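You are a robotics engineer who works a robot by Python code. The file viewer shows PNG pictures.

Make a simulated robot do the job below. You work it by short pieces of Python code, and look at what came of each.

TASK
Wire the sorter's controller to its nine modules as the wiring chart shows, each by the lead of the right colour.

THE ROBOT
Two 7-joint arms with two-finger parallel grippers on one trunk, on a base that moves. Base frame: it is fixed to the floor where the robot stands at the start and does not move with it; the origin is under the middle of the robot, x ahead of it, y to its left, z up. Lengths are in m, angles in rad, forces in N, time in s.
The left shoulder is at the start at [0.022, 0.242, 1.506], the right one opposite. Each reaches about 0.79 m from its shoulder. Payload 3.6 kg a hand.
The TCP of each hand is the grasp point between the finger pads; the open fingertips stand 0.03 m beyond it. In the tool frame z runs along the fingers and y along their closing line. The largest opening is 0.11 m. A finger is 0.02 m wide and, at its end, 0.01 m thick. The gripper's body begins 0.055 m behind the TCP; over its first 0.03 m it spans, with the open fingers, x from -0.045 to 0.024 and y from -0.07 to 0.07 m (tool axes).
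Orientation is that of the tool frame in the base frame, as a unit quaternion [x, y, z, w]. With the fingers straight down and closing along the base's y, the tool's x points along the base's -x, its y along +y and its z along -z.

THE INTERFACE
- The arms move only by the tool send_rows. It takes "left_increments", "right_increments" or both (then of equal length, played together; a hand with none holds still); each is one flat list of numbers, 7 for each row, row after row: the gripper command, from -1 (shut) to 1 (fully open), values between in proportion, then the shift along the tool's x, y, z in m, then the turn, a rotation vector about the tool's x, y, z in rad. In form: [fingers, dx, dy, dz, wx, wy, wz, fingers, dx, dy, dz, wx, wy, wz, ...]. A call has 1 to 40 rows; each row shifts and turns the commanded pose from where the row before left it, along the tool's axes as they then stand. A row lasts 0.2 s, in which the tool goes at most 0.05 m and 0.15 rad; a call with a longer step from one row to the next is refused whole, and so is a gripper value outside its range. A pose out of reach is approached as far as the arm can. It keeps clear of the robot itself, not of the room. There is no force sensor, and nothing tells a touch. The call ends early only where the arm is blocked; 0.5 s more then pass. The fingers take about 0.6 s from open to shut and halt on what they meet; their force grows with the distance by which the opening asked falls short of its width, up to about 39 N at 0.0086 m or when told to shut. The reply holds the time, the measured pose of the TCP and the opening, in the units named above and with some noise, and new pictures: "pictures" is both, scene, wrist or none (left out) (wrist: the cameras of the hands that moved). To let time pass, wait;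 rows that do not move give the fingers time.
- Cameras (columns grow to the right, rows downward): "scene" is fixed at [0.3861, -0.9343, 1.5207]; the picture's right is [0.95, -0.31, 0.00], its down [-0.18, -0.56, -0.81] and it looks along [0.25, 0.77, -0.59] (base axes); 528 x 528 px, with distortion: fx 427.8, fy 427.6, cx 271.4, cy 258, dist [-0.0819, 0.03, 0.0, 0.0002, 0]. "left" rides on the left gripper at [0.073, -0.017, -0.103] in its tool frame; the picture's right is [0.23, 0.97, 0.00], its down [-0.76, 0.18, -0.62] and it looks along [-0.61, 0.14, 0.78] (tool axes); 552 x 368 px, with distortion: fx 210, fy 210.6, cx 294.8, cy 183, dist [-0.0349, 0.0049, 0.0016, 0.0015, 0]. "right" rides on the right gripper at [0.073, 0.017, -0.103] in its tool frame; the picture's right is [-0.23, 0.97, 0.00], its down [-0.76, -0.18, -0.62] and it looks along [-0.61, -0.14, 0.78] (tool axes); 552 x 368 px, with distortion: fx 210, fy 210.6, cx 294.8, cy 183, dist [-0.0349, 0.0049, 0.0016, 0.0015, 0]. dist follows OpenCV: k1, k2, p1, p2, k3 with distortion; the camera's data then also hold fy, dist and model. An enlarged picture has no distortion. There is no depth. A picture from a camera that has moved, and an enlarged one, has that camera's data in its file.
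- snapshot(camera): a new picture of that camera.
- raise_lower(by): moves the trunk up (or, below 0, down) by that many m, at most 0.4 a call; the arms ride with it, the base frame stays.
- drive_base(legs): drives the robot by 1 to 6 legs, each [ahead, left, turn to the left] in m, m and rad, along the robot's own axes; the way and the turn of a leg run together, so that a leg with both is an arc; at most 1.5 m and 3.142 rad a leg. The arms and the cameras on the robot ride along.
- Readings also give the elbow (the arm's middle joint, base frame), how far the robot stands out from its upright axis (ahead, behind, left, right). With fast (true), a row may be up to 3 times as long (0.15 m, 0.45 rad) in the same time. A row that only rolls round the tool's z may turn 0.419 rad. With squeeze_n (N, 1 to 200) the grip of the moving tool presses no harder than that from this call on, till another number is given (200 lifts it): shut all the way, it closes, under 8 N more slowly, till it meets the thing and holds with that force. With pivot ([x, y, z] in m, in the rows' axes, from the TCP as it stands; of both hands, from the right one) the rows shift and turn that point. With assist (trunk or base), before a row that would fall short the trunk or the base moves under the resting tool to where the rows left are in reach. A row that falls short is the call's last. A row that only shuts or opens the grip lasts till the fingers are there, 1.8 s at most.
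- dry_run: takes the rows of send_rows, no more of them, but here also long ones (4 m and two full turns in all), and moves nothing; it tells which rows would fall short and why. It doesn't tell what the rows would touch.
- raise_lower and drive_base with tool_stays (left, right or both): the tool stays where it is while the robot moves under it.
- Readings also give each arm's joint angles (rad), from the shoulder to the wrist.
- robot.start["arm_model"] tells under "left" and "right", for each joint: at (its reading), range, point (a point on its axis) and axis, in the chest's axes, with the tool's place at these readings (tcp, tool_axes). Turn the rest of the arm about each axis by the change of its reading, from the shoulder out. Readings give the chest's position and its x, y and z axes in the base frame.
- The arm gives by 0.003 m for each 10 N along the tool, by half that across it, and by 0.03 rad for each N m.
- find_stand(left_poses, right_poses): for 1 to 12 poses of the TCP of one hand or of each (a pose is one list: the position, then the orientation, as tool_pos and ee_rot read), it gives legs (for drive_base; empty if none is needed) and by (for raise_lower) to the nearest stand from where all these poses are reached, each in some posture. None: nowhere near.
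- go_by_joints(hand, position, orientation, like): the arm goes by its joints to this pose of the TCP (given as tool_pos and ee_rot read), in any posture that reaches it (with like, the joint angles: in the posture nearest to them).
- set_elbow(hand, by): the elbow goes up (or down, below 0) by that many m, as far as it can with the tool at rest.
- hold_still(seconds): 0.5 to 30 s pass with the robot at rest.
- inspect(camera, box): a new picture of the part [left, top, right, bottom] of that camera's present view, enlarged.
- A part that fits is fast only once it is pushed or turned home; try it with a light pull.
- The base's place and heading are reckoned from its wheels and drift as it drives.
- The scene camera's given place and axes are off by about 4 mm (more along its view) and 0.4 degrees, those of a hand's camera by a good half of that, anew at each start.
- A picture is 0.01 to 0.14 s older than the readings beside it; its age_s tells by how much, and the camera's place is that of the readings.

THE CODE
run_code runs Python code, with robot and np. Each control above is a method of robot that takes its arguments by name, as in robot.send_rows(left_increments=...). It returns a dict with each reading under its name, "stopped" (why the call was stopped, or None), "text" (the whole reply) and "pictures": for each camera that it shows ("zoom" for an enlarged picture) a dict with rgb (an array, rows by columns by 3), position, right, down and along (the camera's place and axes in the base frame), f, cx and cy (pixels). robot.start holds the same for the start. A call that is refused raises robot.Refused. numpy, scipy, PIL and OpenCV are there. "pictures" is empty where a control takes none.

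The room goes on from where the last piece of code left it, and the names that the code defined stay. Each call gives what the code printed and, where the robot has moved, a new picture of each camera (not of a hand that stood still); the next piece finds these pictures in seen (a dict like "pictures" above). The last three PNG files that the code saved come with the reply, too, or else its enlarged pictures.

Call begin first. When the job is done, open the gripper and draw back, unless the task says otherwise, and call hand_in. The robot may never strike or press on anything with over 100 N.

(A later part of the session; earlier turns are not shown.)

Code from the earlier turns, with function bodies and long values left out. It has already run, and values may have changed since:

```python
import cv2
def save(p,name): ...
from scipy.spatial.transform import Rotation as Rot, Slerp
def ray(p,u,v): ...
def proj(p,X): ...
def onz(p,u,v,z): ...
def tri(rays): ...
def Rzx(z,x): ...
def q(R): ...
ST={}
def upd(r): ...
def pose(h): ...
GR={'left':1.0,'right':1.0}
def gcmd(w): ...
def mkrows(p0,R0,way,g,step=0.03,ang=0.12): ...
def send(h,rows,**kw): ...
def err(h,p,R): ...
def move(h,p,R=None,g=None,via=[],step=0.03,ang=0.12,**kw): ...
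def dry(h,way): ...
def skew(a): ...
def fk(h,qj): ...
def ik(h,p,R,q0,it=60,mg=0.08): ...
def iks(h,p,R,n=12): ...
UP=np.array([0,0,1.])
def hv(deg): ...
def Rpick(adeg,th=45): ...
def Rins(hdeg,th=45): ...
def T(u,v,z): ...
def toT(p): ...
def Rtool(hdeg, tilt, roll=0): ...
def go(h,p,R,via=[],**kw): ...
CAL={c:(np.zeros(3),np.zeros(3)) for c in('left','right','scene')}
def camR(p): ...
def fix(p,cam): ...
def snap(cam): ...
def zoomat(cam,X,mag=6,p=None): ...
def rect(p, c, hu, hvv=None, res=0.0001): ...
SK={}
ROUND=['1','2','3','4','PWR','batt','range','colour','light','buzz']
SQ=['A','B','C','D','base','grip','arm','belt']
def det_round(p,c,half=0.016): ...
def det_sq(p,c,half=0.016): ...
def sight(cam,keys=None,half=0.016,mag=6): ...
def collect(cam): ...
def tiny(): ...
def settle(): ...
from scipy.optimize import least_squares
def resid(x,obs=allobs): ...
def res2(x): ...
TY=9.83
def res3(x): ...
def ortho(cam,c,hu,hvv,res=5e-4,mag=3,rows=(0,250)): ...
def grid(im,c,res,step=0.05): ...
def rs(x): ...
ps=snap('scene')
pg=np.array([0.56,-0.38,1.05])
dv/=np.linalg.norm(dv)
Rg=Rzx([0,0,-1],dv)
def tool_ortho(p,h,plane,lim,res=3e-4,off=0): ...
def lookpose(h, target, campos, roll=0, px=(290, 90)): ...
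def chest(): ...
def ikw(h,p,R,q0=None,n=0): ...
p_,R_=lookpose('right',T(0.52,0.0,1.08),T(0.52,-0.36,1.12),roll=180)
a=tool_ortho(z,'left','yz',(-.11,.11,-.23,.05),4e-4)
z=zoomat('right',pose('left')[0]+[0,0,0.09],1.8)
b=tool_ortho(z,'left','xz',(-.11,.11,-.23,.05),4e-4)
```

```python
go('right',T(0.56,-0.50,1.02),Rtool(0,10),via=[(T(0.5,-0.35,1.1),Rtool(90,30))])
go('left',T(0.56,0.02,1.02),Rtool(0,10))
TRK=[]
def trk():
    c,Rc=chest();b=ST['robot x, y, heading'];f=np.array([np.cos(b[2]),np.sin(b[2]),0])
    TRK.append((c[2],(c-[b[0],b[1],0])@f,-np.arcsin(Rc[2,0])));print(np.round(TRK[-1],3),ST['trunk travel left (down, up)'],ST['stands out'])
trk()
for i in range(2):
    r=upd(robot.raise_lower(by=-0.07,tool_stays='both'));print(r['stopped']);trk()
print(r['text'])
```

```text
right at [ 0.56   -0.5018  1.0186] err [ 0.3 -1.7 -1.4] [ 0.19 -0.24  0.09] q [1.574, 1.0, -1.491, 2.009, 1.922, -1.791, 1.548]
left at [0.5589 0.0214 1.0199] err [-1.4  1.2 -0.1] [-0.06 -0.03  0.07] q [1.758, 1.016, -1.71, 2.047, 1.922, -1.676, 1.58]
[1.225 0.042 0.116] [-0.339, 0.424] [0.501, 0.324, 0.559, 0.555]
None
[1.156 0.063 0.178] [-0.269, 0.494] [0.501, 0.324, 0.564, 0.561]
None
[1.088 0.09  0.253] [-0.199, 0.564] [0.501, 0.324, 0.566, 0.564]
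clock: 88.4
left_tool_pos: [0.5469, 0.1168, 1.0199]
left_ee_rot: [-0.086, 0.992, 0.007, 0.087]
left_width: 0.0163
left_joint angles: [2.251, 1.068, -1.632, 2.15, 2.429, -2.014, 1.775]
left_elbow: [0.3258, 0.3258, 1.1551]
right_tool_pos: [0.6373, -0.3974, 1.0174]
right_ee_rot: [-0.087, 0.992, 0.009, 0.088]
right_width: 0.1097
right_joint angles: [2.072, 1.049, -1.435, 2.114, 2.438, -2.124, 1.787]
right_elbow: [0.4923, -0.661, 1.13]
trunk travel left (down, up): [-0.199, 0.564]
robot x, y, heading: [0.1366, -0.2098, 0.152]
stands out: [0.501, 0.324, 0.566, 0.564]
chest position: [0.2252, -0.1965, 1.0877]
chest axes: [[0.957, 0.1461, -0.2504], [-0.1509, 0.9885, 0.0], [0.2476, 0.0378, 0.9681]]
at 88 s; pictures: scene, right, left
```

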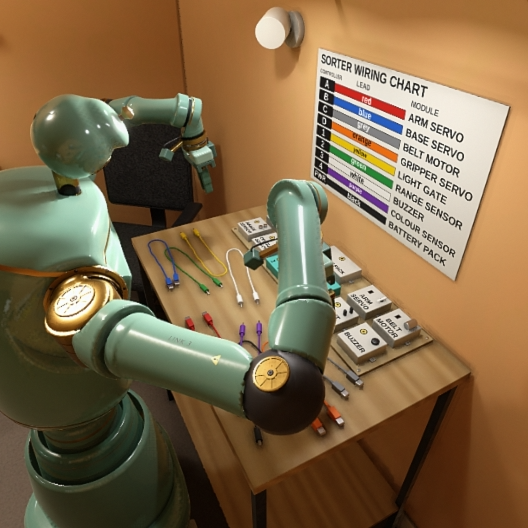

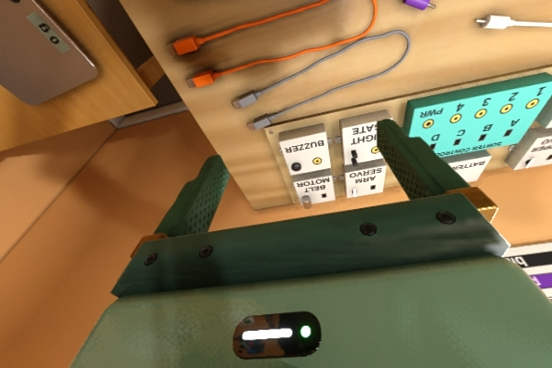

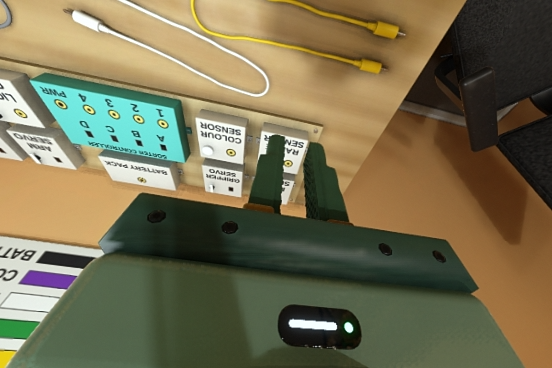

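```python
go('left',T(0.45,0.10,0.95),Rtool(0,0,90),via=[(T(0.5,0.08,1.0),Rtool(0,0,45))]);settle()
p=snap('left')
for u,col in[(0.36,(255,0,0)),(0.31,(255,255,0)),(0.26,(0,255,0)),(0.21,(0,255,255))]:
    pts_=proj(p,np.array([T(u,-0.235,z) for z in np.linspace(0.05,1.0,20)]))
    for a in pts_: cv2.circle(p['rgb'],tuple(int(x) for x in a),2,col,-1)
save(cv2.resize(p['rgb'],None,fx=2,fy=2),'l1.png')
```

```text
left at [0.4505 0.1002 0.9492] err [ 0.5  0.2 -0.8] [-0.09  0.07 -0.01] q [1.953, 1.513, -1.463, 2.442, 2.494, -2.128, 0.124]
at 92 s; pictures: scene, left, l1.png
```

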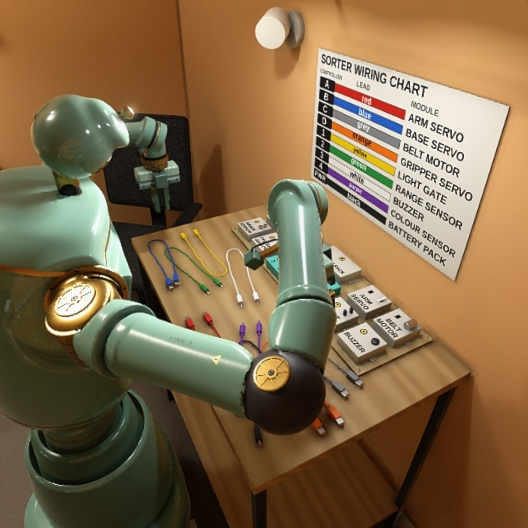

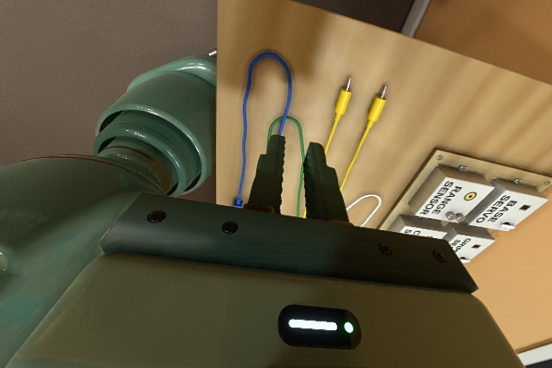

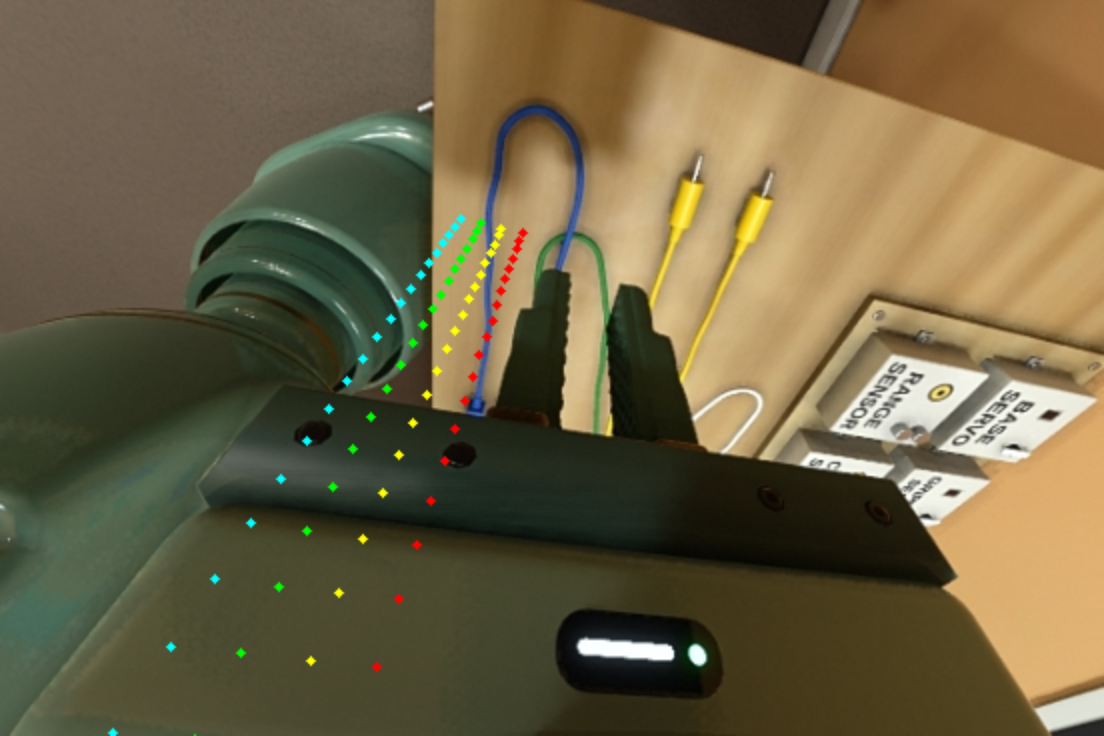

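```python
ps=snap('scene')
for uv in[(131,300),(131,350),(120,392)]:
    o,d=ray(ps,*uv);n=hv(TY+90);print(toT(o+d*(-0.235-o@n)/(d@n)))
go('left',T(0.52,0.05,1.02),Rtool(0,10),via=[(T(0.5,0.08,1.0),Rtool(0,0,45))])
r=upd(robot.drive_base(legs=[[0.04,0,0.02]]));print(r['stopped'],r['robot x, y, heading'],toT(chest()[0]))
TH=55
def Rplug(psi,beta,th=None):
    # plug heading psi (table frame, deg), pitched down by beta; camera on top when beta=0
    return Rot.from_euler('ZY',[psi+TY,beta],degrees=True).as_matrix()@Rpick(0,th or TH)
def Rin(hd,th=None): return Rplug(hd+180,90,th)
def chest_at(z):
    b=ST['robot x, y, heading'];zz=[1.504,1.225,1.156,1.088,1.02];f=np.interp(-z,-np.array(zz),[.005,.042,.063,.090,.124]);t=np.interp(-z,-np.array(zz),[.007,.116,.178,.253,.34])
    return np.array([b[0]+f*np.cos(b[2]),b[1]+f*np.sin(b[2]),z]),Rot.from_euler('ZY',[b[2],t]).as_matrix()
def feas(h,p,R,z,n=6):
    c,Rc=chest_at(z);s=iks(h,Rc.T@(p-c),Rc.T@R,n);return len(s)
for z in(1.05,1.12,1.2):
    print(z)
    for h in('left','right'):
        print(' ',h,[(k,hd) for k in SQ for hd in(90,-90) if feas(h,SK[k]+UP*0.014-Rin(hd)[:,2]*0.027,Rin(hd),z,4)],[k for k in ROUND if feas(h,SK[k]+UP*0.014-Rin(0)[:,2]*0.027,Rin(0),z,4)])
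tiny()
```

```text
[ 0.2821 -0.235   0.9109]
[ 0.2541 -0.235   0.7669]
[ 0.2014 -0.235   0.6403]
left at [0.5204 0.0482 1.0208] err [ 0.7 -1.7  0.8] [ 0.16 -0.01  0.21] q [2.234, 1.22, -1.546, 2.286, 2.515, -2.114, 1.827]
stopped in leg 1: the robot was blocked (the scanner: something stands in the base's way); the commanded pose is now the measured one [0.1472, -0.2119, 0.156] [ 0.1997 -0.232   1.0883]
1.05
  left [('A', 90), ('A', -90), ('B', -90), ('C', -90), ('D', -90), ('base', 90), ('base', -90), ('grip', -90)] ['1', '2', '3', '4', 'PWR', 'batt', 'range', 'colour', 'light']
  right [('A', 90), ('B', 90), ('C', 90), ('D', 90), ('D', -90), ('arm', 90), ('belt', -90)] ['1', '2', '3', '4', 'PWR', 'batt', 'light', 'buzz']
1.12
  left [('A', -90), ('B', -90), ('C', -90), ('D', -90)] ['1', '2', '3', '4', 'PWR', 'batt', 'range', 'colour', 'light']
  right [('A', 90), ('B', 90), ('C', 90), ('D', 90)] ['1', '2', '3', '4', 'PWR', 'batt', 'light', 'buzz']
1.2
  left [('A', -90), ('B', -90), ('C', -90)] ['1', '2', '3', '4', 'PWR', 'range', 'colour']
  right [('C', 90), ('D', 90)] ['1', '2', '3', '4', 'PWR', 'light', 'buzz']
at 98 s; pictures: scene, right, left, t.png
```

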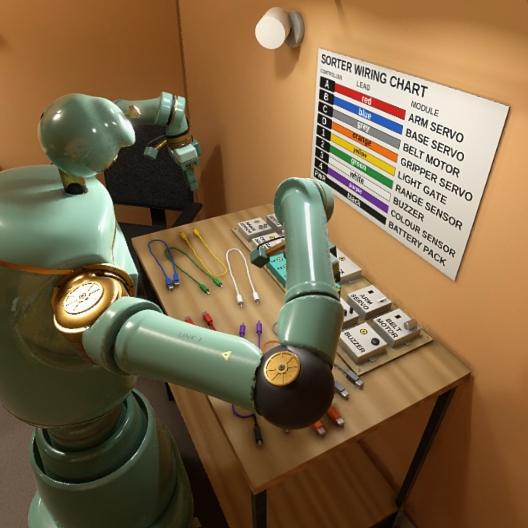

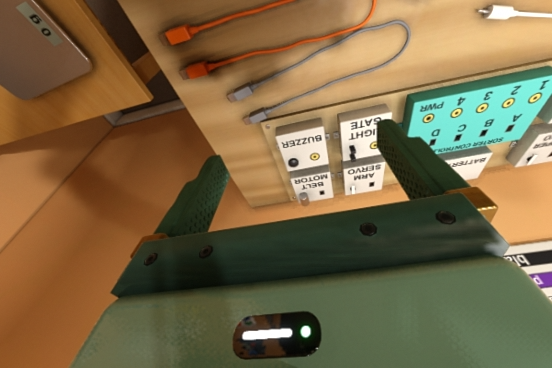

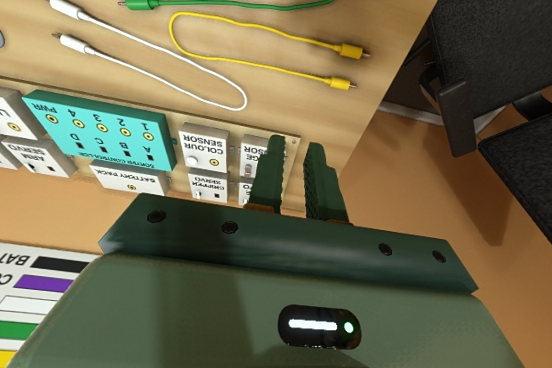

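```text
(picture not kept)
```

```python
def pnp(obs):
    # the board's rigid shift and turn (about the mean of the sockets seen) that fits one camera's sightings
    obs=list(obs.values());cam=obs[0]['cam'];t,w=CAL[cam];Xs=np.array([SK[o['k']] for o in obs]);c=Xs.mean(0)
    def f(x):
        Y=(Xs-c)@Rot.from_rotvec(x[3:]).as_matrix().T+c+x[:3];out=[]
        for o,y in zip(obs,Y):
            p,Rc=o['raw'];v=(Rc@Rot.from_rotvec(w).as_matrix()).T@(y-p-Rc@t);out+=list((v[:2]/v[2]-o['xy'])*1260/0.4)
        return np.r_[out,x[:3]/[.01,.01,.002],x[3:]/[.002,.002,.01]]
    s=least_squares(f,np.zeros(6),loss='soft_l1',f_scale=2,x_scale=1e-3)
    Rw=Rot.from_rotvec(s.x[3:]).as_matrix()
    print('pnp',cam,[o['k'] for o in obs],'shift',(toT(s.x[:3])*1000).round(2),'turn',np.degrees(toT(s.x[3:])).round(2),'px',round(float(np.sqrt(np.mean(f(s.x)[:-6]**2))*0.4),2))
    return {k:Rw@(SK[k]-c)+c+s.x[:3] for k in SK}
settle()
a=pnp(sight('right'));b=pnp(sight('left'))
def fine(h,p,R,n=3,tol=2.5e-4,**kw):
    for i in range(n):
        e=err(h,p,R)
        if np.linalg.norm(e[0])<tol*1000 and np.linalg.norm(e[1])<0.2: break
        move(h,p,R,**kw);settle()
    e=err(h,p,R);return e[0].round(2),e[1].round(2)
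def plugT(th=None,r=0.007,back=0.014,clear=0.001):
    t=np.radians(th or TH);a=np.array([np.cos(t),0,np.sin(t)]);n=np.array([np.sin(t),0,-np.cos(t)])
    return np.array([-0.010,0,0.030])+(r-clear)*n+back*a,a,n
def toolfor(F,R,Ft): return np.asarray(F)-R@Ft
ZT=0.801
r=upd(robot.raise_lower(by=0.10,tool_stays='both'))
F=T(0.602,-0.588,ZT+0.007);R_=Rplug(-80,0);Ft,at,nt=plugT()
p_=toolfor(F,R_,Ft)+UP*0.06
print(ikw('right',p_,R_,n=8))
for s in(1,-1): print(dry('right',[(T(0.58,-0.5,1.0),Rtool(0,10,s*45)),(T(0.58,-0.5,1.0),Rtool(0,0,s*100)),(p_,R_)]))
tiny()
```

```text
pnp right ['PWR', '4', '3', '2', '1', 'C', 'B', 'A', 'buzz', 'belt', 'arm'] shift [0.13 0.68 1.07] turn [ 0.1  -0.18 -0.05] px 0.28
pnp left ['PWR', '4', '3', '2', '1', 'D', 'C', 'B', 'A', 'batt', 'grip', 'light', 'colour', 'arm'] shift [-0.23 -1.27  0.44] turn [-0.03 -0.03  0.01] px 0.34
[array([ 1.4409,  0.6187, -1.7978,  1.7048,  1.9316, -2.7501,  0.5625]), array([ 0.448 , -0.3189,  0.0576,  1.7044, -0.6302, -1.9225, -1.4459]), array([ 1.8399,  0.4168, -2.3852,  1.7048, -2.6749,  2.0667,  2.071 ]), array([ 1.8636,  0.3928, -2.4254,  1.7048, -2.6192,  2.0186,  2.1108]), array([ 0.4465, -0.2335, -0.024 ,  1.7044, -0.4887, -2.0476, -1.3479]), array([ 0.5424,  0.181 , -0.4346,  1.7048,  1.1982,  2.7823,  0.1596]), array([ 0.4807,  0.0098, -0.2552,  1.7046,  1.2738,  2.4323,  0.3054]), array([ 0.538 ,  0.1715, -0.4238,  1.7045,  0.4654, -2.7569, -0.5694])]
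right hand would fall short: row 8, 9, 10, 11, 12, 13, 14, 15, 16, 17 (row 8: joint 3, 7 at its end (1 is at the shoulder); short by 0.006 m and 0.14 rad; another posture of the arm reaches the last pose; with assist the robot looks for a place from which the rows are in reach)
every row is in reach
at 100 s; pictures: scene, t.png
```

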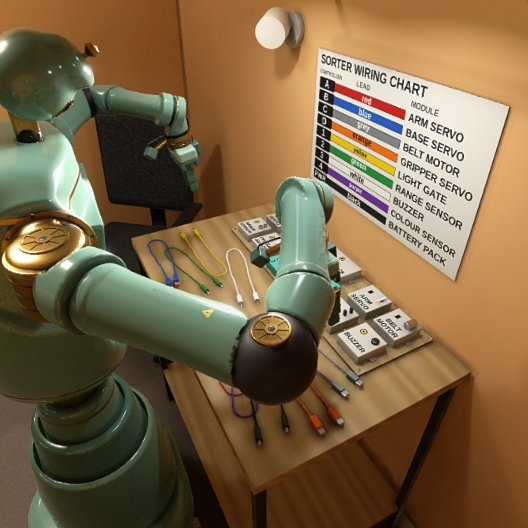

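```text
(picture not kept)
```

```python
go('right',p_,R_,via=[(T(0.58,-0.5,1.0),Rtool(0,10,-45)),(T(0.58,-0.5,1.0),Rtool(0,0,-100)),(p_+UP*0.05,R_)],g=gcmd(0.032));settle()
print(fine('right',p_,R_))
def ticks(im,c,res,step=0.01):
    im=np.ascontiguousarray(im.copy());H,W=im.shape[:2];u0,v0,_=toT(c)
    for u in np.arange(np.ceil((u0-H/2*res)/step)*step,u0+H/2*res,step):
        y=int(round((H-1)/2-(u-u0)/res));cv2.line(im,(0,y),(8,y),(255,255,255),1);cv2.putText(im,'%d'%round(u*1000),(10,y+4),0,0.4,(255,255,255),1)
    for v in np.arange(np.ceil((v0-W/2*res)/step)*step,v0+W/2*res,step):
        x=int(round((W-1)/2-(v-v0)/res));cv2.line(im,(x,0),(x,8),(255,255,255),1);cv2.putText(im,'%d'%round(v*1000),(x-16,22),0,0.4,(255,255,255),1)
    return im
z=zoomat('right',F+T(0,0.01,0),5);save(z,'l1.png')
c=T(0.60,-0.58,ZT+0.014);save(ticks(rect(z,c,0.02,0.035)[0],c,1e-4),'l2.png')
```

```text
right at [ 0.599  -0.5552  0.8866] err [ 2.6  0.9 -0.8] [-0.21 -0.12 -0.24] q [1.613, 0.55, -2.054, 1.688, 1.864, -2.442, 0.44]
(array([-0.21, -0.4 , -0.6 ]), array([ 0.26, -0.26, -0.12]))
at 109 s; pictures: scene, right, l1.png, l2.png
```

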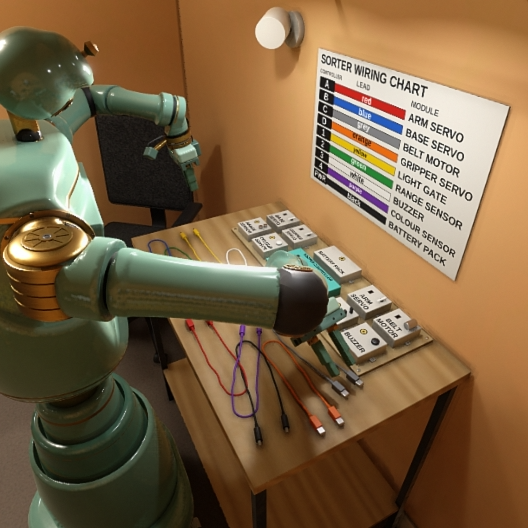

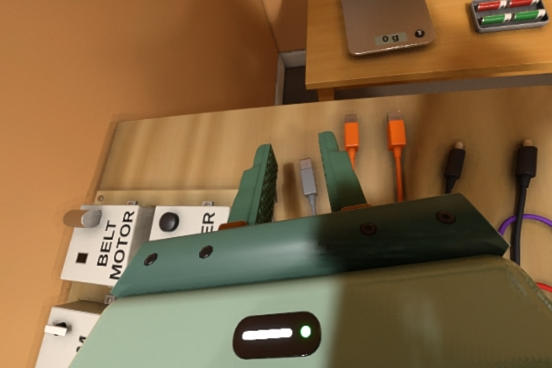

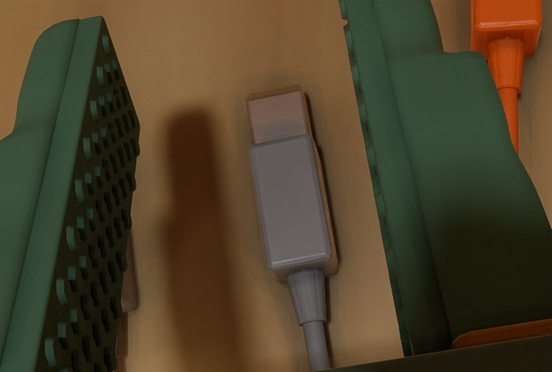

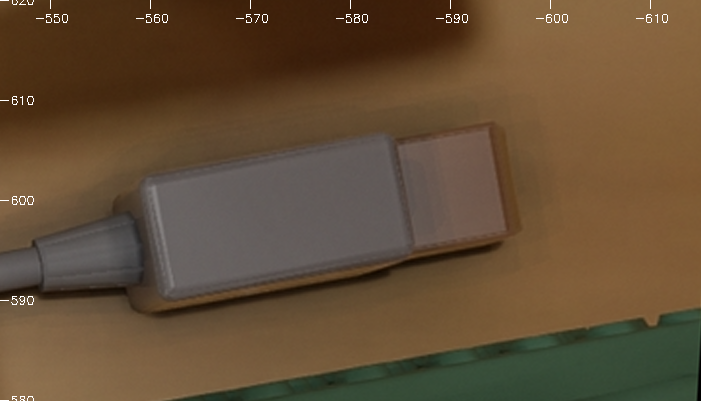

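```python
DIM={'sq':dict(L=.026,W=.0135,H=.014,l=.012,w=.012,h=.008),'jack':dict(L=.026,D=.0135,l=.012,d=.0035),'bar':dict(L=.026,D=.0135,l=.011,d=.0055)}
def plug_edges(kind,F,a,n,eye):
    a=a/np.linalg.norm(a);n=n-a*(n@a);n=n/np.linalg.norm(n);y=np.cross(n,a);D=DIM[kind];E=[]
    if kind=='sq':
        for s0,s1,w,h in[(-D['L'],0,D['W'],D['H']),(0,D['l'],D['w'],D['h'])]:
            cs=[y*w/2*i+n*h/2*j for i,j in[(1,1),(-1,1),(-1,-1),(1,-1)]]
            for i in range(4):
                E.append(np.array([F+a*s0+cs[i],F+a*s1+cs[i]]))
            for s in(s0,s1): E.append(np.array([F+a*s+c for c in cs+cs[:1]]))
    else:
        e=eye-F;sd=np.cross(a,e);sd/=np.linalg.norm(sd);t=np.linspace(0,2*np.pi,25)[:,None]
        for s0,s1,d in[(-D['L'],0,D['D']),(0,D['l']-D['d']/2,D['d'])]:
            for i in(1,-1): E.append(np.array([F+a*s0+sd*i*d/2,F+a*s1+sd*i*d/2]))
        for s in(-D['L'],0): E.append(F+a*s+(y*np.cos(t)+n*np.sin(t))*D['D']/2)
        t=np.linspace(0,np.pi,13)[:,None];E.append(F+a*(D['l']-D['d']/2)+(sd*np.cos(t)+a*np.sin(t))*D['d']/2)
    return E
def crop(z,X,half,scale=None,size=500):
    # a re-centred enlargement of picture z about the point X, half = half width in m
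    u,v=proj(z,X);d=(np.asarray(X)-z['position'])@z['along'];hp=half/d*z['f'];s=size/2/hp
    M=np.array([[s,0,size/2-s*u],[0,s,size/2-s*v]]);o=dict(z)
    o.update(rgb=cv2.warpAffine(z['rgb'],M,(size,size),flags=cv2.INTER_CUBIC),f=z['f']*s,cx=z['cx']*s+M[0,2],cy=z['cy']*s+M[1,2]);return o
def draw(z,E,col=(0,255,0),im=None):
    im=np.ascontiguousarray(z['rgb'].copy()) if im is None else im
    for e in E: cv2.polylines(im,[np.round(np.atleast_2d(proj(z,e))*16).astype(np.int32)],False,col,1,cv2.LINE_AA,4)
    return im
def bright(im,pc=99):
    g=np.percentile(im,pc);return np.clip((im/g)**0.8*245,0,255).astype(np.uint8)
zs=zoomat('scene',F,6)
print(toT(z['position']))
F=T(0.6008,-0.5853,ZT+.007);a=hv(TY-80.3)
A=crop(z,F-a*.008,0.028);B=crop(zs,F-a*.008,0.028)
save(np.vstack([np.hstack([bright(A['rgb']),bright(B['rgb'])]),np.hstack([draw(c_,plug_edges('sq',F,a,UP,c_['position'])) for c_ in(A,B)])]),'l1.png')
```

```text
[ 0.5713 -0.5167  1.0085]
at 109 s; pictures: l1.png
```

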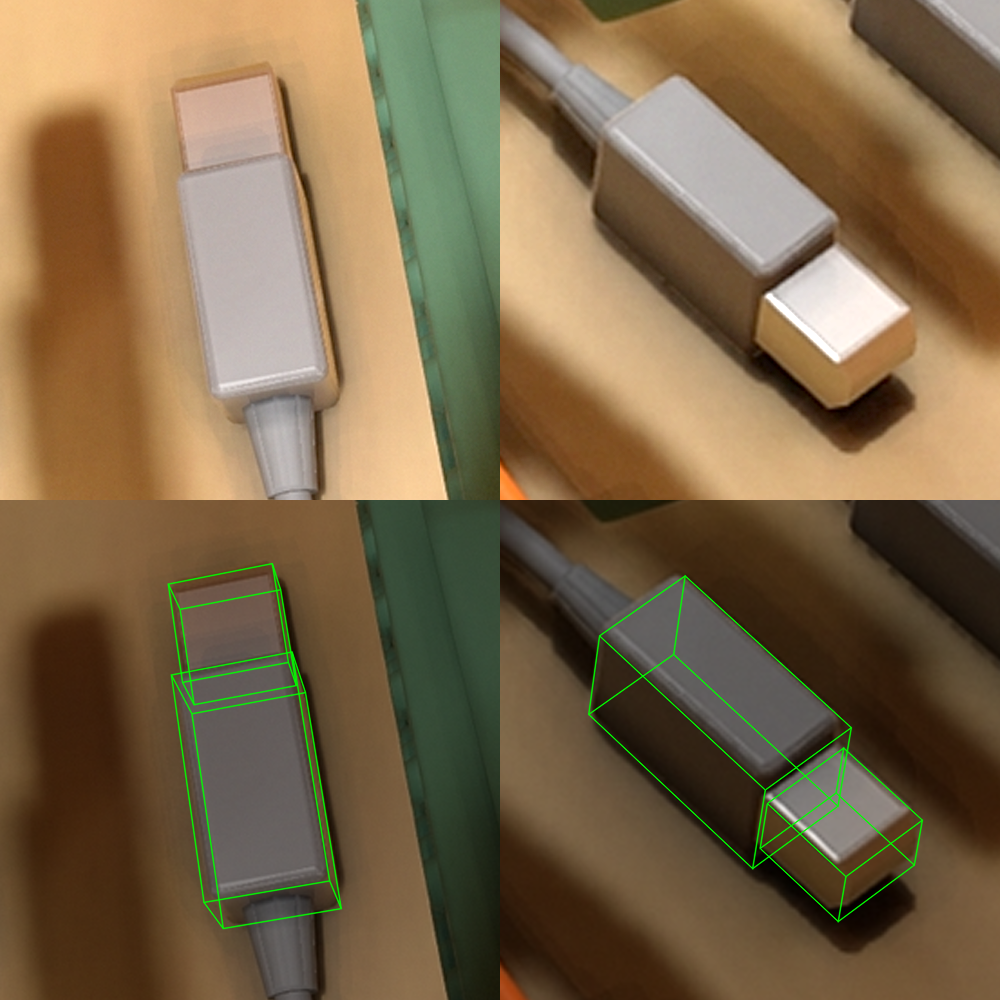

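```python
DIM['sq'].update(W=.013,w=.0116)
def nudge(h,d,w=(0,0,0),n=1,g=None,**kw):
    # relative step in base axes, on top of the commanded pose
    if g is not None: GR[h]=g
    R=pose(h)[1];row=[GR[h]]+(R.T@np.array(d,float)/n).tolist()+(R.T@np.array(w,float)/n).tolist()
    return send(h,[row]*n,**kw)
def corner(h):
    p,R=pose(h);return p+R@np.array([-0.010,0,0.030])
F=T(0.6006,-0.5852,ZT+.007);R_=Rplug(-80.3,0);p_=toolfor(F,R_,Ft)
go('right',p_+UP*0.02,R_,g=gcmd(0.027));settle()
go('right',p_+UP*0.004,R_,step=0.006);settle();print(fine('right',p_+UP*0.004,R_,n=2))
for i in range(7):
    nudge('right',[0,0,-0.001]);settle();print(i,toT(corner('right'))*1000,err('right',p_,R_)[1].round(2))
zs=zoomat('scene',F,6);z=zoomat('right',F,5)
save(np.hstack([bright(crop(c_,F-a*.008,0.035)['rgb']) for c_ in(z,zs)]),'l1.png')
```

```text
right at [ 0.5948 -0.5531  0.8483] err [-0.2 -0.3  0.9] [-0.01  0.25  0.17] q [1.517, 0.527, -2.04, 1.613, 1.758, -2.374, 0.394]
right at [ 0.5956 -0.5531  0.8289] err [ 0.6 -0.2 -2.5] [-0.1   0.31  0.13] q [1.468, 0.51, -2.032, 1.564, 1.7, -2.334, 0.365]
(array([-1.01, -1.08, -0.7 ]), array([-0.01, -0.2 , -0.15]))
0 [ 597.5242 -572.1882  804.8255] [-0.01 -0.2  -0.15]
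1 [ 596.9881 -571.1819  802.9255] [-0.01 -0.2  -0.15]
2 [ 597.3822 -571.2502  802.2255] [-0.01 -0.2  -0.15]
3 [ 597.3651 -571.3487  802.3255] [-0.01 -0.2  -0.15]
4 [ 597.6134 -571.0873  801.8255] [-0.01 -0.2  -0.15]
5 [ 597.6661 -573.1262  799.7255] [-0.01 -0.2  -0.15]
6 [ 598.0064 -573.6877  799.8215] [-0.36 -0.08 -0.52]
at 121 s; pictures: scene, right, l1.png
```

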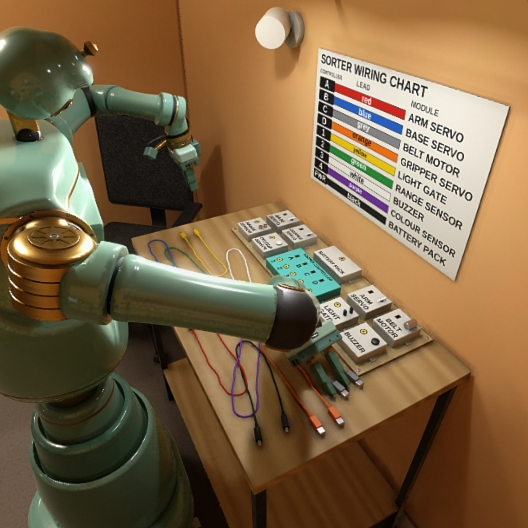

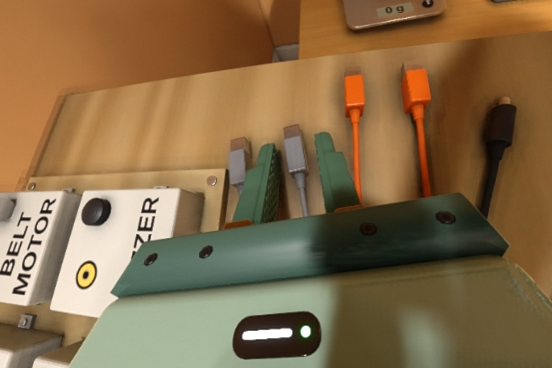

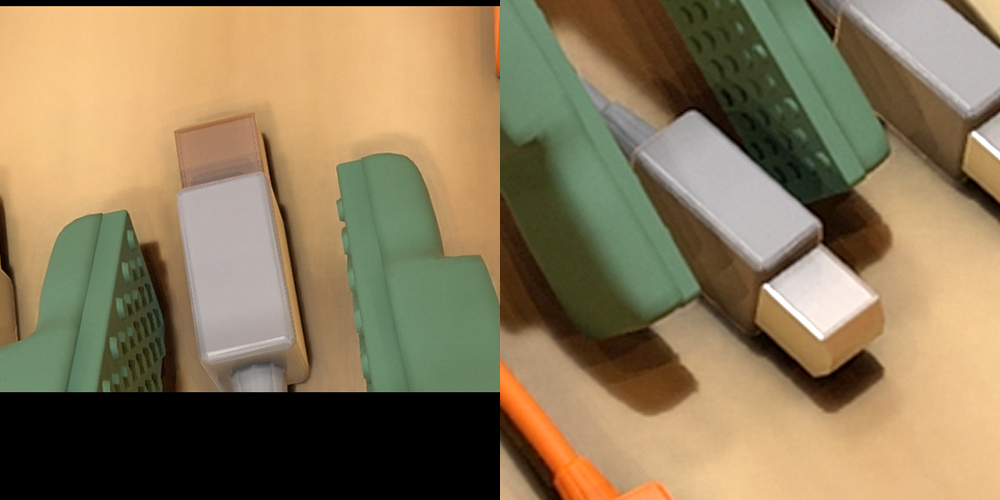

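```python
nudge('right',[0,0,0.002]);settle()
box=[250,100,342,161]
def zb(cam,box): return fix(robot.inspect(camera=cam,box=box)['pictures']['zoom'],cam)
z0=zb('right',box);g0=cv2.cvtColor(z0['rgb'],cv2.COLOR_RGB2GRAY).astype(np.float32)
u,v=proj(z0,F+a*0.003+UP*0.005).astype(int);tm=g0[v-75:v+50,u-70:u+70]
def track(z):
    g=cv2.cvtColor(z['rgb'],cv2.COLOR_RGB2GRAY).astype(np.float32);r=cv2.matchTemplate(g,tm,cv2.TM_CCOEFF_NORMED);y,x=np.unravel_index(r.argmax(),r.shape)
    dx=(r[y,x-1]-r[y,x+1])/(2*(r[y,x-1]-2*r[y,x]+r[y,x+1]));dy=(r[y-1,x]-r[y+1,x])/(2*(r[y-1,x]-2*r[y,x]+r[y+1,x]))
    X=onz(z0,x+dx+70,y+dy+75,ZT+.012);X0=onz(z0,u,v,ZT+.012);return -(X-X0)
p0=pose('right')[0];cum=np.zeros(3)
for d in[(.5,0),(.5,0),(.5,0),(-.5,0),(-.5,0),(-.5,0),(0,0),(0,.5),(0,.5),(0,-1),(.2,0),(.2,0),(-.4,0)]:
    dd=T(d[0],d[1],0)/1000;nudge('right',dd);settle();cum+=dd
    print((toT(cum)*1000).round(1),'seen',(toT(track(zb('right',box)))*1000)[:2].round(2),'read',(toT(pose('right')[0]-p0)*1000).round(1),ST['right_joint angles'])
tiny()
```

```text
[0.5 0.  0. ] seen [ 1.46 -0.84] read [ 0.7 -1.3 -0.2] [1.459, 0.506, -2.033, 1.546, 1.688, -2.325, 0.367]
[1. 0. 0.] seen [ 1.43 -0.75] read [ 0.6 -1.3 -0.2] [1.459, 0.506, -2.033, 1.546, 1.688, -2.325, 0.367]
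[1.5 0.  0. ] seen [ 1.43 -0.76] read [ 0.6 -1.3 -0.2] [1.459, 0.506, -2.033, 1.546, 1.688, -2.325, 0.367]
[1. 0. 0.] seen [ 1.08 -0.63] read [ 0.  -1.1 -0.5] [1.461, 0.504, -2.035, 1.55, 1.693, -2.328, 0.37]
[0.5 0.  0. ] seen [0.52 0.27] read [-0.5 -0.6 -1. ] [1.459, 0.504, -2.035, 1.55, 1.693, -2.328, 0.374]
[-0. -0.  0.] seen [0.52 0.23] read [-0.4 -0.6 -1. ] [1.459, 0.504, -2.035, 1.55, 1.693, -2.328, 0.374]
[-0. -0.  0.] seen [0.52 0.22] read [-0.4 -0.6 -1. ] [1.459, 0.504, -2.035, 1.55, 1.693, -2.328, 0.374]
[0.  0.5 0. ] seen [0.53 0.23] read [-0.4 -0.6 -1. ] [1.459, 0.504, -2.035, 1.55, 1.693, -2.328, 0.374]
[0. 1. 0.] seen [-0.05  1.03] read [-1.8  0.5  0.3] [1.459, 0.503, -2.037, 1.55, 1.695, -2.328, 0.375]
[0. 0. 0.] seen [-0.18  0.42] read [ 0.1 -1.3 -1.2] [1.457, 0.504, -2.035, 1.55, 1.689, -2.327, 0.374]
[0.2 0.  0. ] seen [-0.75  0.22] read [-1.2 -0.6 -1.8] [1.457, 0.506, -2.037, 1.553, 1.691, -2.327, 0.375]
[0.4 0.  0. ] seen [-0.76  0.3 ] read [-1.2 -0.6 -1.8] [1.457, 0.506, -2.037, 1.553, 1.691, -2.327, 0.375]
[0. 0. 0.] seen [-0.75  0.26] read [-1.2 -0.6 -1.8] [1.457, 0.506, -2.037, 1.553, 1.691, -2.327, 0.375]
at 133 s; pictures: scene, t.png
```

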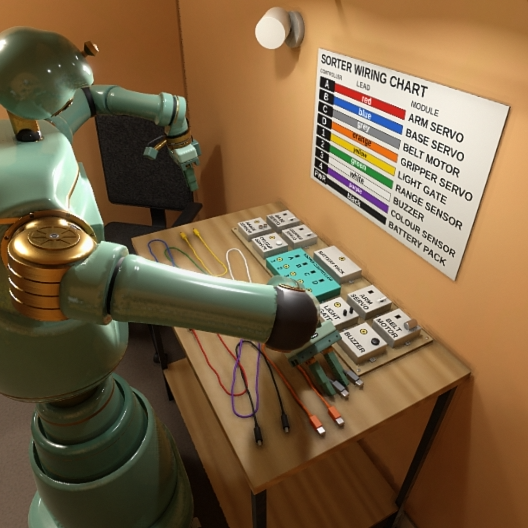

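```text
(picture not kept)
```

```python
CT={}
for h in('left','right'):
    p=snap(h);p0,R0=pose(h);CT[h]=(R0.T@(p['raw'][0]-p0),R0.T@p['raw'][1]);print(h,CT[h][0],CT[h][1].T.round(4).tolist())
nudge('right',[0,0,-0.001]);settle();print(toT(corner('right')))
def grip(h,w,n=1,**kw):
    GR[h]=gcmd(w);r=send(h,[[GR[h],0,0,0,0,0,0]]*n,**kw);settle();return ST[h+'_width']
print(grip('right',0.016),grip('right',0.0,2))
zs=zoomat('scene',F,6);z=zoomat('right',F,6)
A=[bright(crop(c_,F-a*.005,0.03)['rgb']) for c_ in(z,zs)]
nudge('right',[0,0,0.03],n=3);settle();print(ST['right_width'])
zs=zoomat('scene',F+UP*.03,6);z=zoomat('right',F+UP*.03,6)
B=[bright(crop(c_,F+UP*.03-a*.005,0.03)['rgb']) for c_ in(z,zs)]
save(np.vstack([np.hstack(A),np.hstack(B)]),'l1.png')
```

```text
left [ 0.0707 -0.0169 -0.1024] [[0.2254, 0.9743, 0.0008], [-0.7614, 0.1767, -0.6237], [-0.6078, 0.14, 0.7816]]
right [ 0.0735  0.0186 -0.105 ] [[-0.2266, 0.974, 0.0001], [-0.7631, -0.1775, -0.6214], [-0.6052, -0.1408, 0.7835]]
[ 0.5965 -0.5731  0.7997]
0.0163 0.0117
0.0117
at 138 s; pictures: scene, right, l1.png
```

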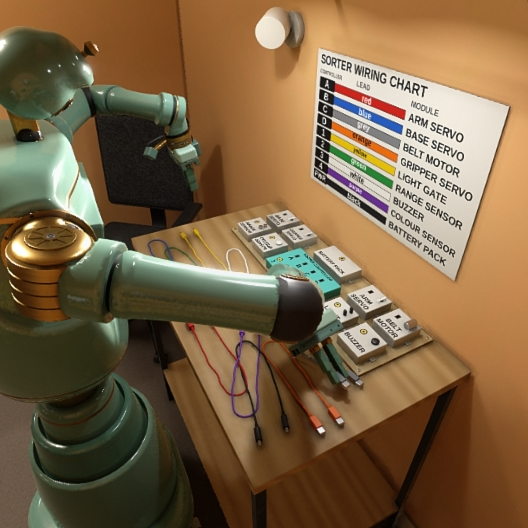

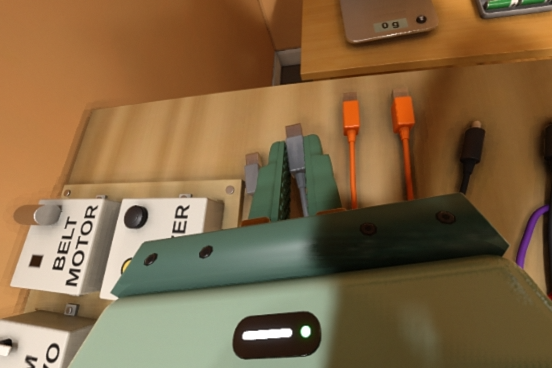

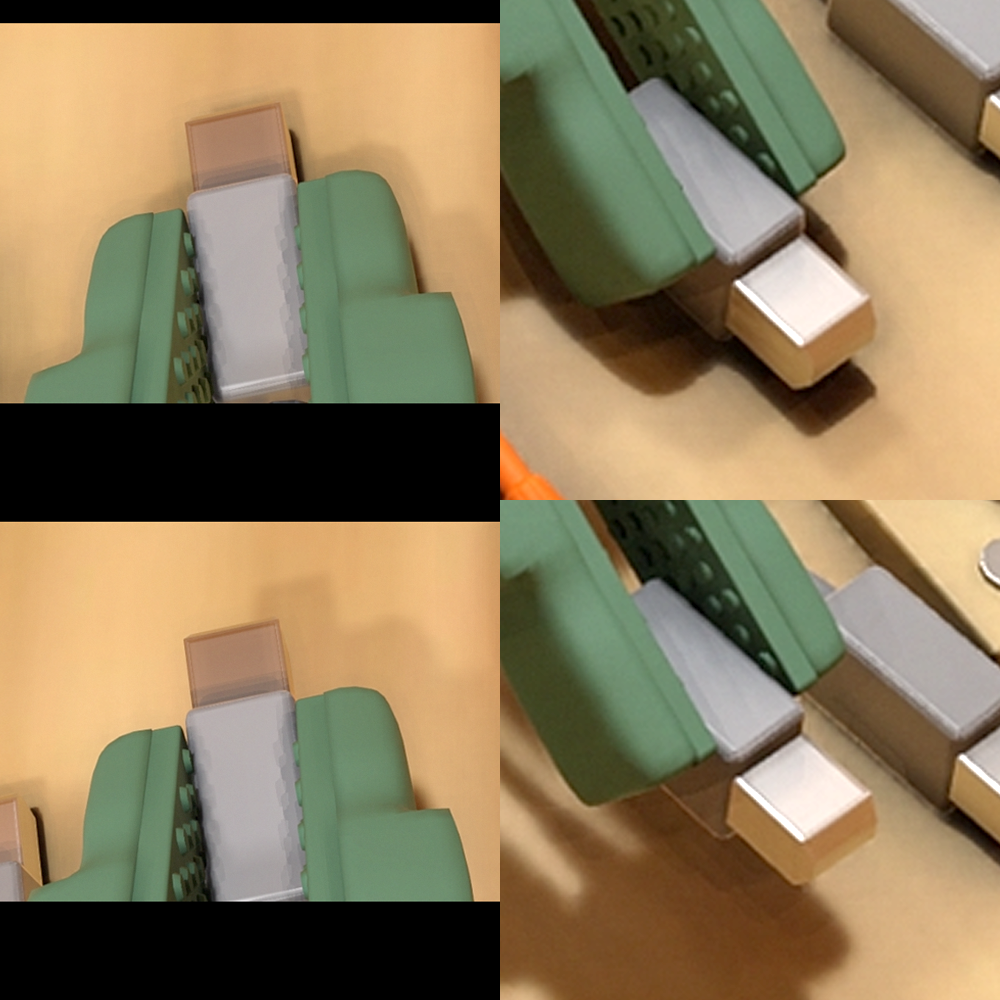

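```python
def nomcam(h):
    s=1 if h=='left' else -1
    M=np.array([[0.226*s,0.974,0],[-0.762,0.177*s,-0.6225],[-0.6065,0.1405*s,0.7826]]).T;U,_,Vt=np.linalg.svd(M)
    return np.array([0.073,-0.017*s,-0.103]),U@Vt
def campose(p):
    # the tool's pose as this hand picture has it
    t,Rn=nomcam(p['cam']);o,Rc=p['raw'];R=Rc@Rn.T;return o-R@t,R
IH={}
def held(p,h=None):
    p0,R=campose(p) if h is None else pose(h);kind,Ft_,a_,n_=IH[h or p['cam']];return kind,p0+R@Ft_,R@a_,R@n_
def inhand(h,size=600):
    p=snap(h);kind,F_,a_,n_=held(p);z=zoomat(h,F_,6,p);c=crop(z,F_-a_*.002,0.021,size=size)
    im=bright(c['rgb']);return c,np.hstack([im,draw(c,plug_edges(kind,F_,a_,n_,c['position']),im=im.copy())])
def carry(h,way,**kw):
    # way: list of (front face point, psi, beta); in-between poses keep the plug on straight lines
    Ft_=IH[h][1];W=[];p0,R0=pose(h);Fp=p0+R0@Ft_;ang=CUR[h]
    for Fn,psi,beta in way:
        n=max(1,int(np.ceil(max(abs(psi-ang[0]),abs(beta-ang[1]))/20)))
        for i in range(1,n+1):
            t=i/n;R=Rplug(ang[0]+(psi-ang[0])*t,ang[1]+(beta-ang[1])*t);W.append((Fp+(np.array(Fn)-Fp)*t-R@Ft_,R))
        Fp=np.array(Fn);ang=(psi,beta)
    if kw.pop('test',False): return dry(h,W)
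    r=go(h,*W[-1],via=W[:-1],**kw)
    if r: CUR[h]=ang;settle()
    return r
CUR={'right':(-80.3,0)}
IH['right']=('sq',Ft+0.0*at,at,nt)
c,im=inhand('right');save(im,'l1.png')
carry('right',[(T(0.61,-0.56,0.92),-85,20),(T(0.64,-0.42,0.93),-90,90)],step=0.02,ang=0.1)
r=upd(robot.raise_lower(by=-0.09,tool_stays='both'));print(r['stopped'])
carry('right',[(SK['C']+UP*0.04,-90,90)],step=0.02)
```

```text
right at [ 0.6404 -0.4379  0.9635] err [0.2 1.6 0.7] [-0.07  0.18  0.1 ] q [1.319, 0.833, -1.182, 1.529, 2.264, -1.548, -0.552]
None
right at [ 0.7385 -0.2732  0.91  ] err [ 0.4  1.5 -0.3] [-0.25  0.14  0.17] q [1.566, 0.321, -1.199, 1.14, 2.155, -1.58, -0.394]
at 148 s; pictures: scene, right, l1.png
```

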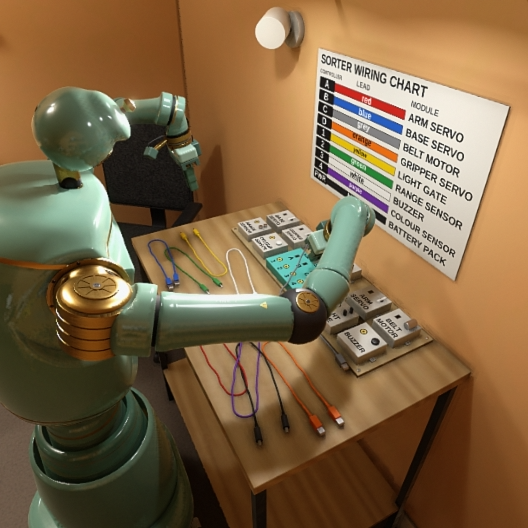

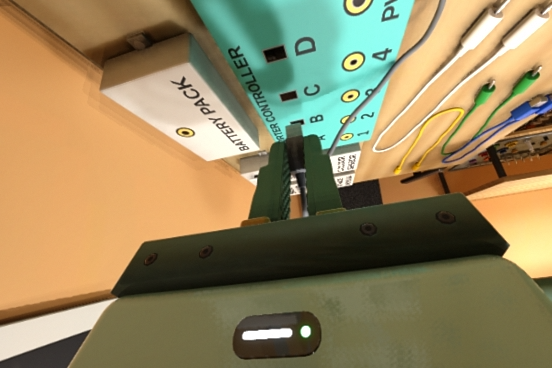

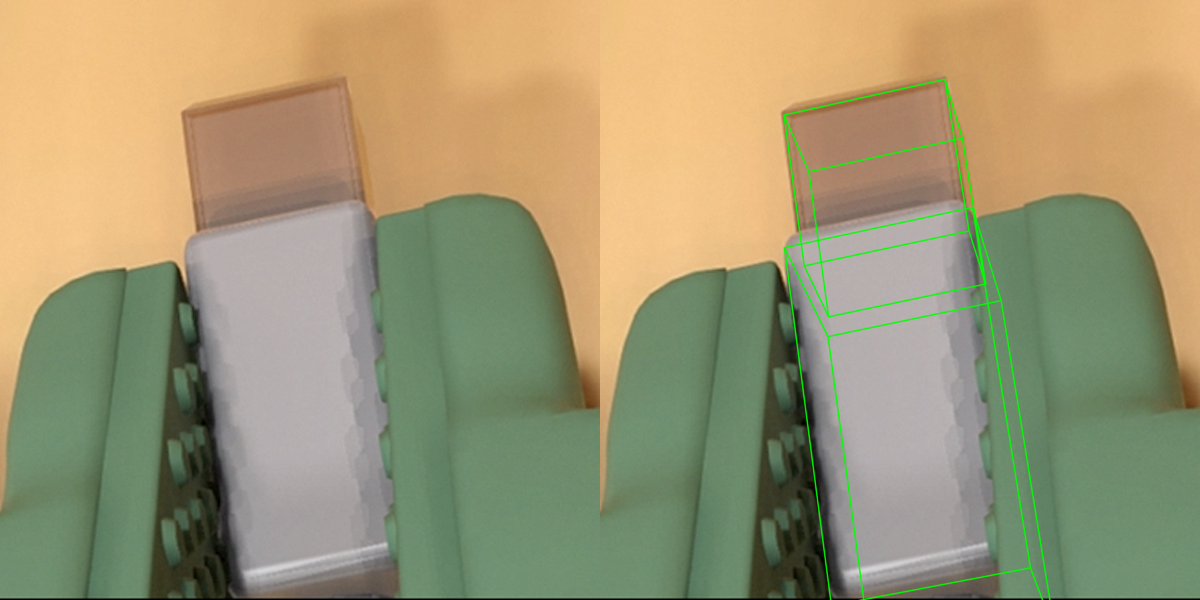

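```python
p_,R_=lookpose('left',SK['C']+UP*0.015,T(0.54,-0.07,0.92),roll=180,px=(300,60))
print(toT(p_),toT(R_[:,2]),ikw('left',p_,R_))
go('left',p_,R_,via=[(T(0.56,-0.03,0.98),Rtool(-30,35))],g=1);settle()
def both(h,k,obs=None,half=0.025,size=500):
    out=[];zs_=[]
    p=snap(h);kind,F_,a_,n_=held(p);tip=F_+a_*DIM[kind]['l'];X=(tip+SK[k])/2
    for cam in[h]+list(obs or []):
        z=zoomat(cam,X,6 if half<0.028 or cam!=h else 4);c=crop(z,X,half,size=size);zs_.append(c)
        im=bright(c['rgb']);out.append(np.vstack([im,draw(c,plug_edges(kind,F_,a_,n_,c['position'])+sock_edges(k),im=im.copy())]))
    save(np.hstack(out),'both.png');return zs_
def sock_edges(k,S_=None):
    c=(S_ or SK)[k]
    if k in SQ: return [np.array([c+T(.0065*i,.0045*j,0) for i,j in[(1,1),(-1,1),(-1,-1),(1,-1),(1,1)]])]
    t=np.linspace(0,2*np.pi,33);return [np.array([c+T(r*np.cos(x),r*np.sin(x),0) for x in t]) for r in(.0065,)]
ZZ=both('right','C',['left'],half=0.032)
```

```text
[ 0.6382 -0.1458  0.949 ] [ 0.6416 -0.6705 -0.3726] (array([ 1.372 ,  0.9753, -1.3509,  2.2645,  0.6799, -0.7199,  1.0857]), True)
left at [ 0.6371 -0.1454  0.9472] err [-1.1  0.2 -1.8] [0.1  0.12 0.01] q [1.34, 0.972, -1.319, 2.262, 0.696, -0.726, 1.058]
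at 151 s; pictures: scene, left, both.png
```

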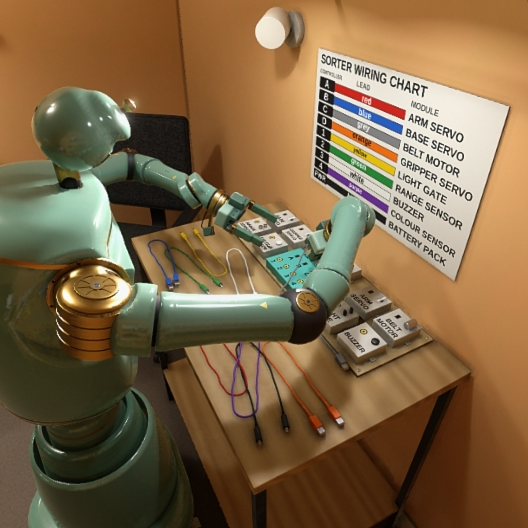

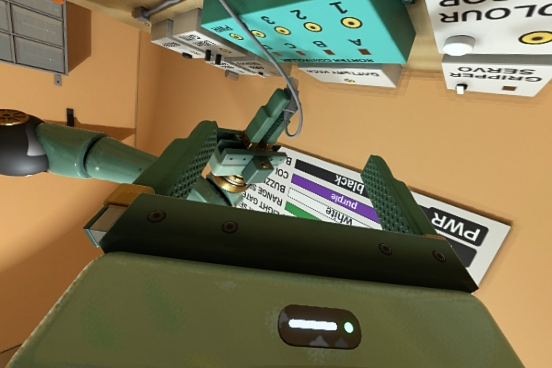

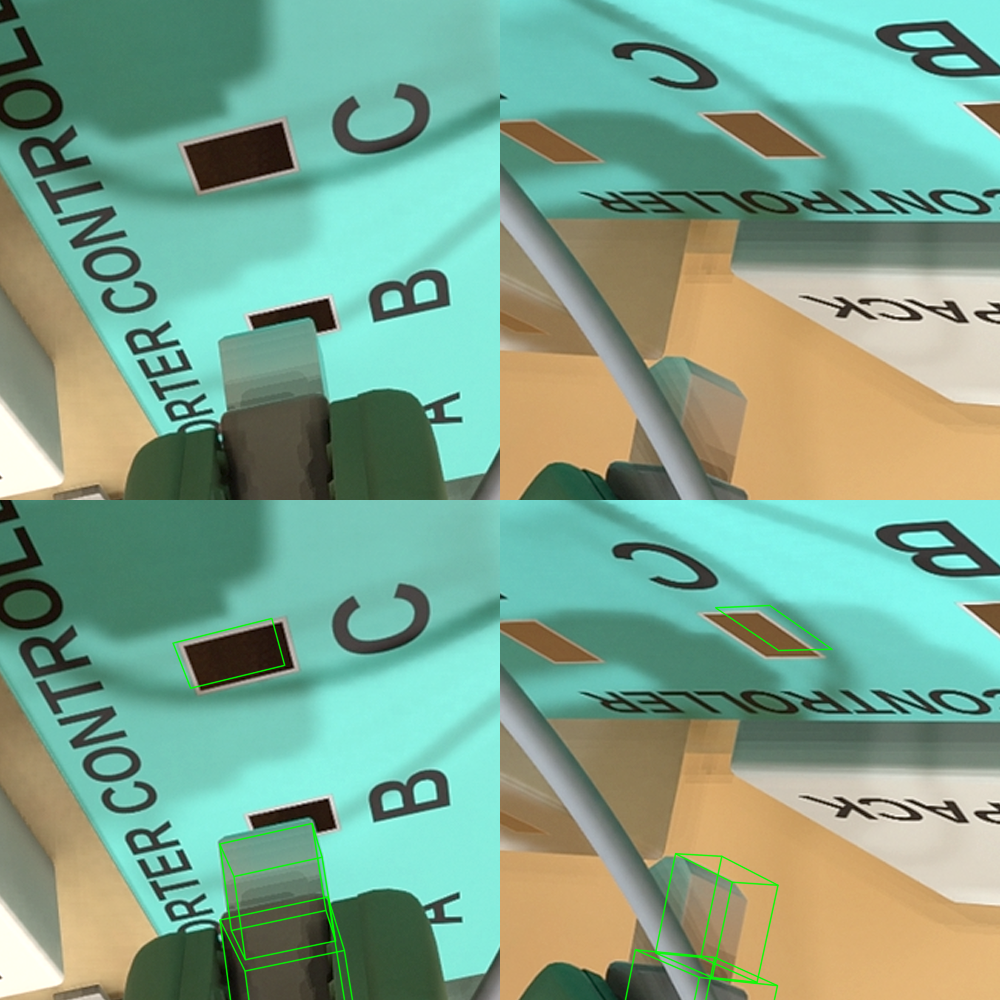

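```python
def adj(p,cor):
    p=dict(p);dt,W=cor
    p.update(position=p['position']+dt,right=W@p['right'],down=W@p['down'],along=W@p['along']);return p
def solvecam(p,pairs,quiet=False,prior=0.002):
    # pairs: (true point, seen direction in the camera's axes)
    Rc=np.stack([p['right'],p['down'],p['along']],1);X=np.array([a for a,b in pairs]);xy=np.array([b for a,b in pairs]);f0=p['f']*6
    def f(x):
        Y=(X-p['position']-x[:3])@(Rot.from_rotvec(x[3:]).as_matrix()@Rc)
        return np.r_[((Y[:,:2]/Y[:,2:]-xy)*f0/0.6).ravel(),x[:3]/prior,x[3:]/.002]
    s=least_squares(f,np.zeros(6),loss='soft_l1',f_scale=1.5,x_scale=1e-3)
    if not quiet: print('  loc',p['cam'],len(pairs),'shift',(toT(s.x[:3])*1000).round(1),'turn',np.degrees(s.x[3:]).round(2),'px',round(float(np.sqrt(np.mean(f(s.x)[:-6]**2))*0.6),2))
    return s.x[:3],Rot.from_rotvec(s.x[3:]).as_matrix()
def localize(cam,k,n=7,p=None):
    p=p or snap(cam);ks=sorted(SK,key=lambda j:np.linalg.norm(SK[j]-SK[k]))[:n]
    o=sight(cam,ks,half=0.014)
    if not o: print('no landmarks',cam);return np.zeros(3),np.eye(3)
    return solvecam(p,[(SK[j],o[j]['xy']) for j in o])
def look(h,k,obs=(),half=0.02,size=450,n=7,show=True):
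    p=snap(h);cor=localize(h,k,n,p);kind,F_,a_,n_=held(p)
    F_=p['position']+cor[0]+cor[1]@(F_-p['position']);a_=cor[1]@a_;n_=cor[1]@n_
    tip=F_+a_*DIM[kind]['l'];e=toT(tip-SK[k])*1000
    print('tip - socket',e.round(2),'axis',toT(a_).round(3),'n',toT(n_).round(3))
    out=[];LZ.clear()
    if show:
        X=(tip+SK[k])/2+UP*0.004
        for cam in[h]+list(obs):
            cr=cor if cam==h else localize(cam,k,n)
            z=adj(zoomat(cam,X,6 if half<0.024 or cam!=h else 4),cr);c=crop(z,X,half,size=size)
            if c['down'][2]>0:   # show it upright
                c['rgb']=np.ascontiguousarray(c['rgb'][::-1,::-1]);c.update(right=-c['right'],down=-c['down'],cx=size-1-c['cx'],cy=size-1-c['cy'])
            LZ.append(c);im=bright(c['rgb']);out.append(np.vstack([im,draw(c,plug_edges(kind,F_,a_,n_,c['position'])+sock_edges(k),im=im.copy())]))
        save(np.hstack(out),'both.png')
    return tip-SK[k],a_,n_
LZ=[]
IH['right']=('sq',Ft+0.0007*at,at,nt)
e,a_,n_=look('right','C',show=False)
nudge('right',-e+UP*0.004,n=4);settle()
e,a_,n_=look('right','C',['left'])
```

```text
loc right 4 shift [ 1.4 -1.1  0. ] turn [-0.    0.19 -0.05] px 0.35
tip - socket [-0.13  0.92 28.15] axis [-0.006 -0.003 -1.   ] n [-0.    -1.     0.003]
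  loc right 4 shift [ 1.   0.2 -0.3] turn [-0.03  0.22  0.04] px 0.38
tip - socket [-0.38  0.1   3.2 ] axis [-0.007 -0.003 -1.   ] n [-0.    -1.     0.003]
  loc left 5 shift [ 0.3  1.  -0.2] turn [-0.05  0.2   0.11] px 0.25
at 153 s; pictures: scene, right, both.png
```

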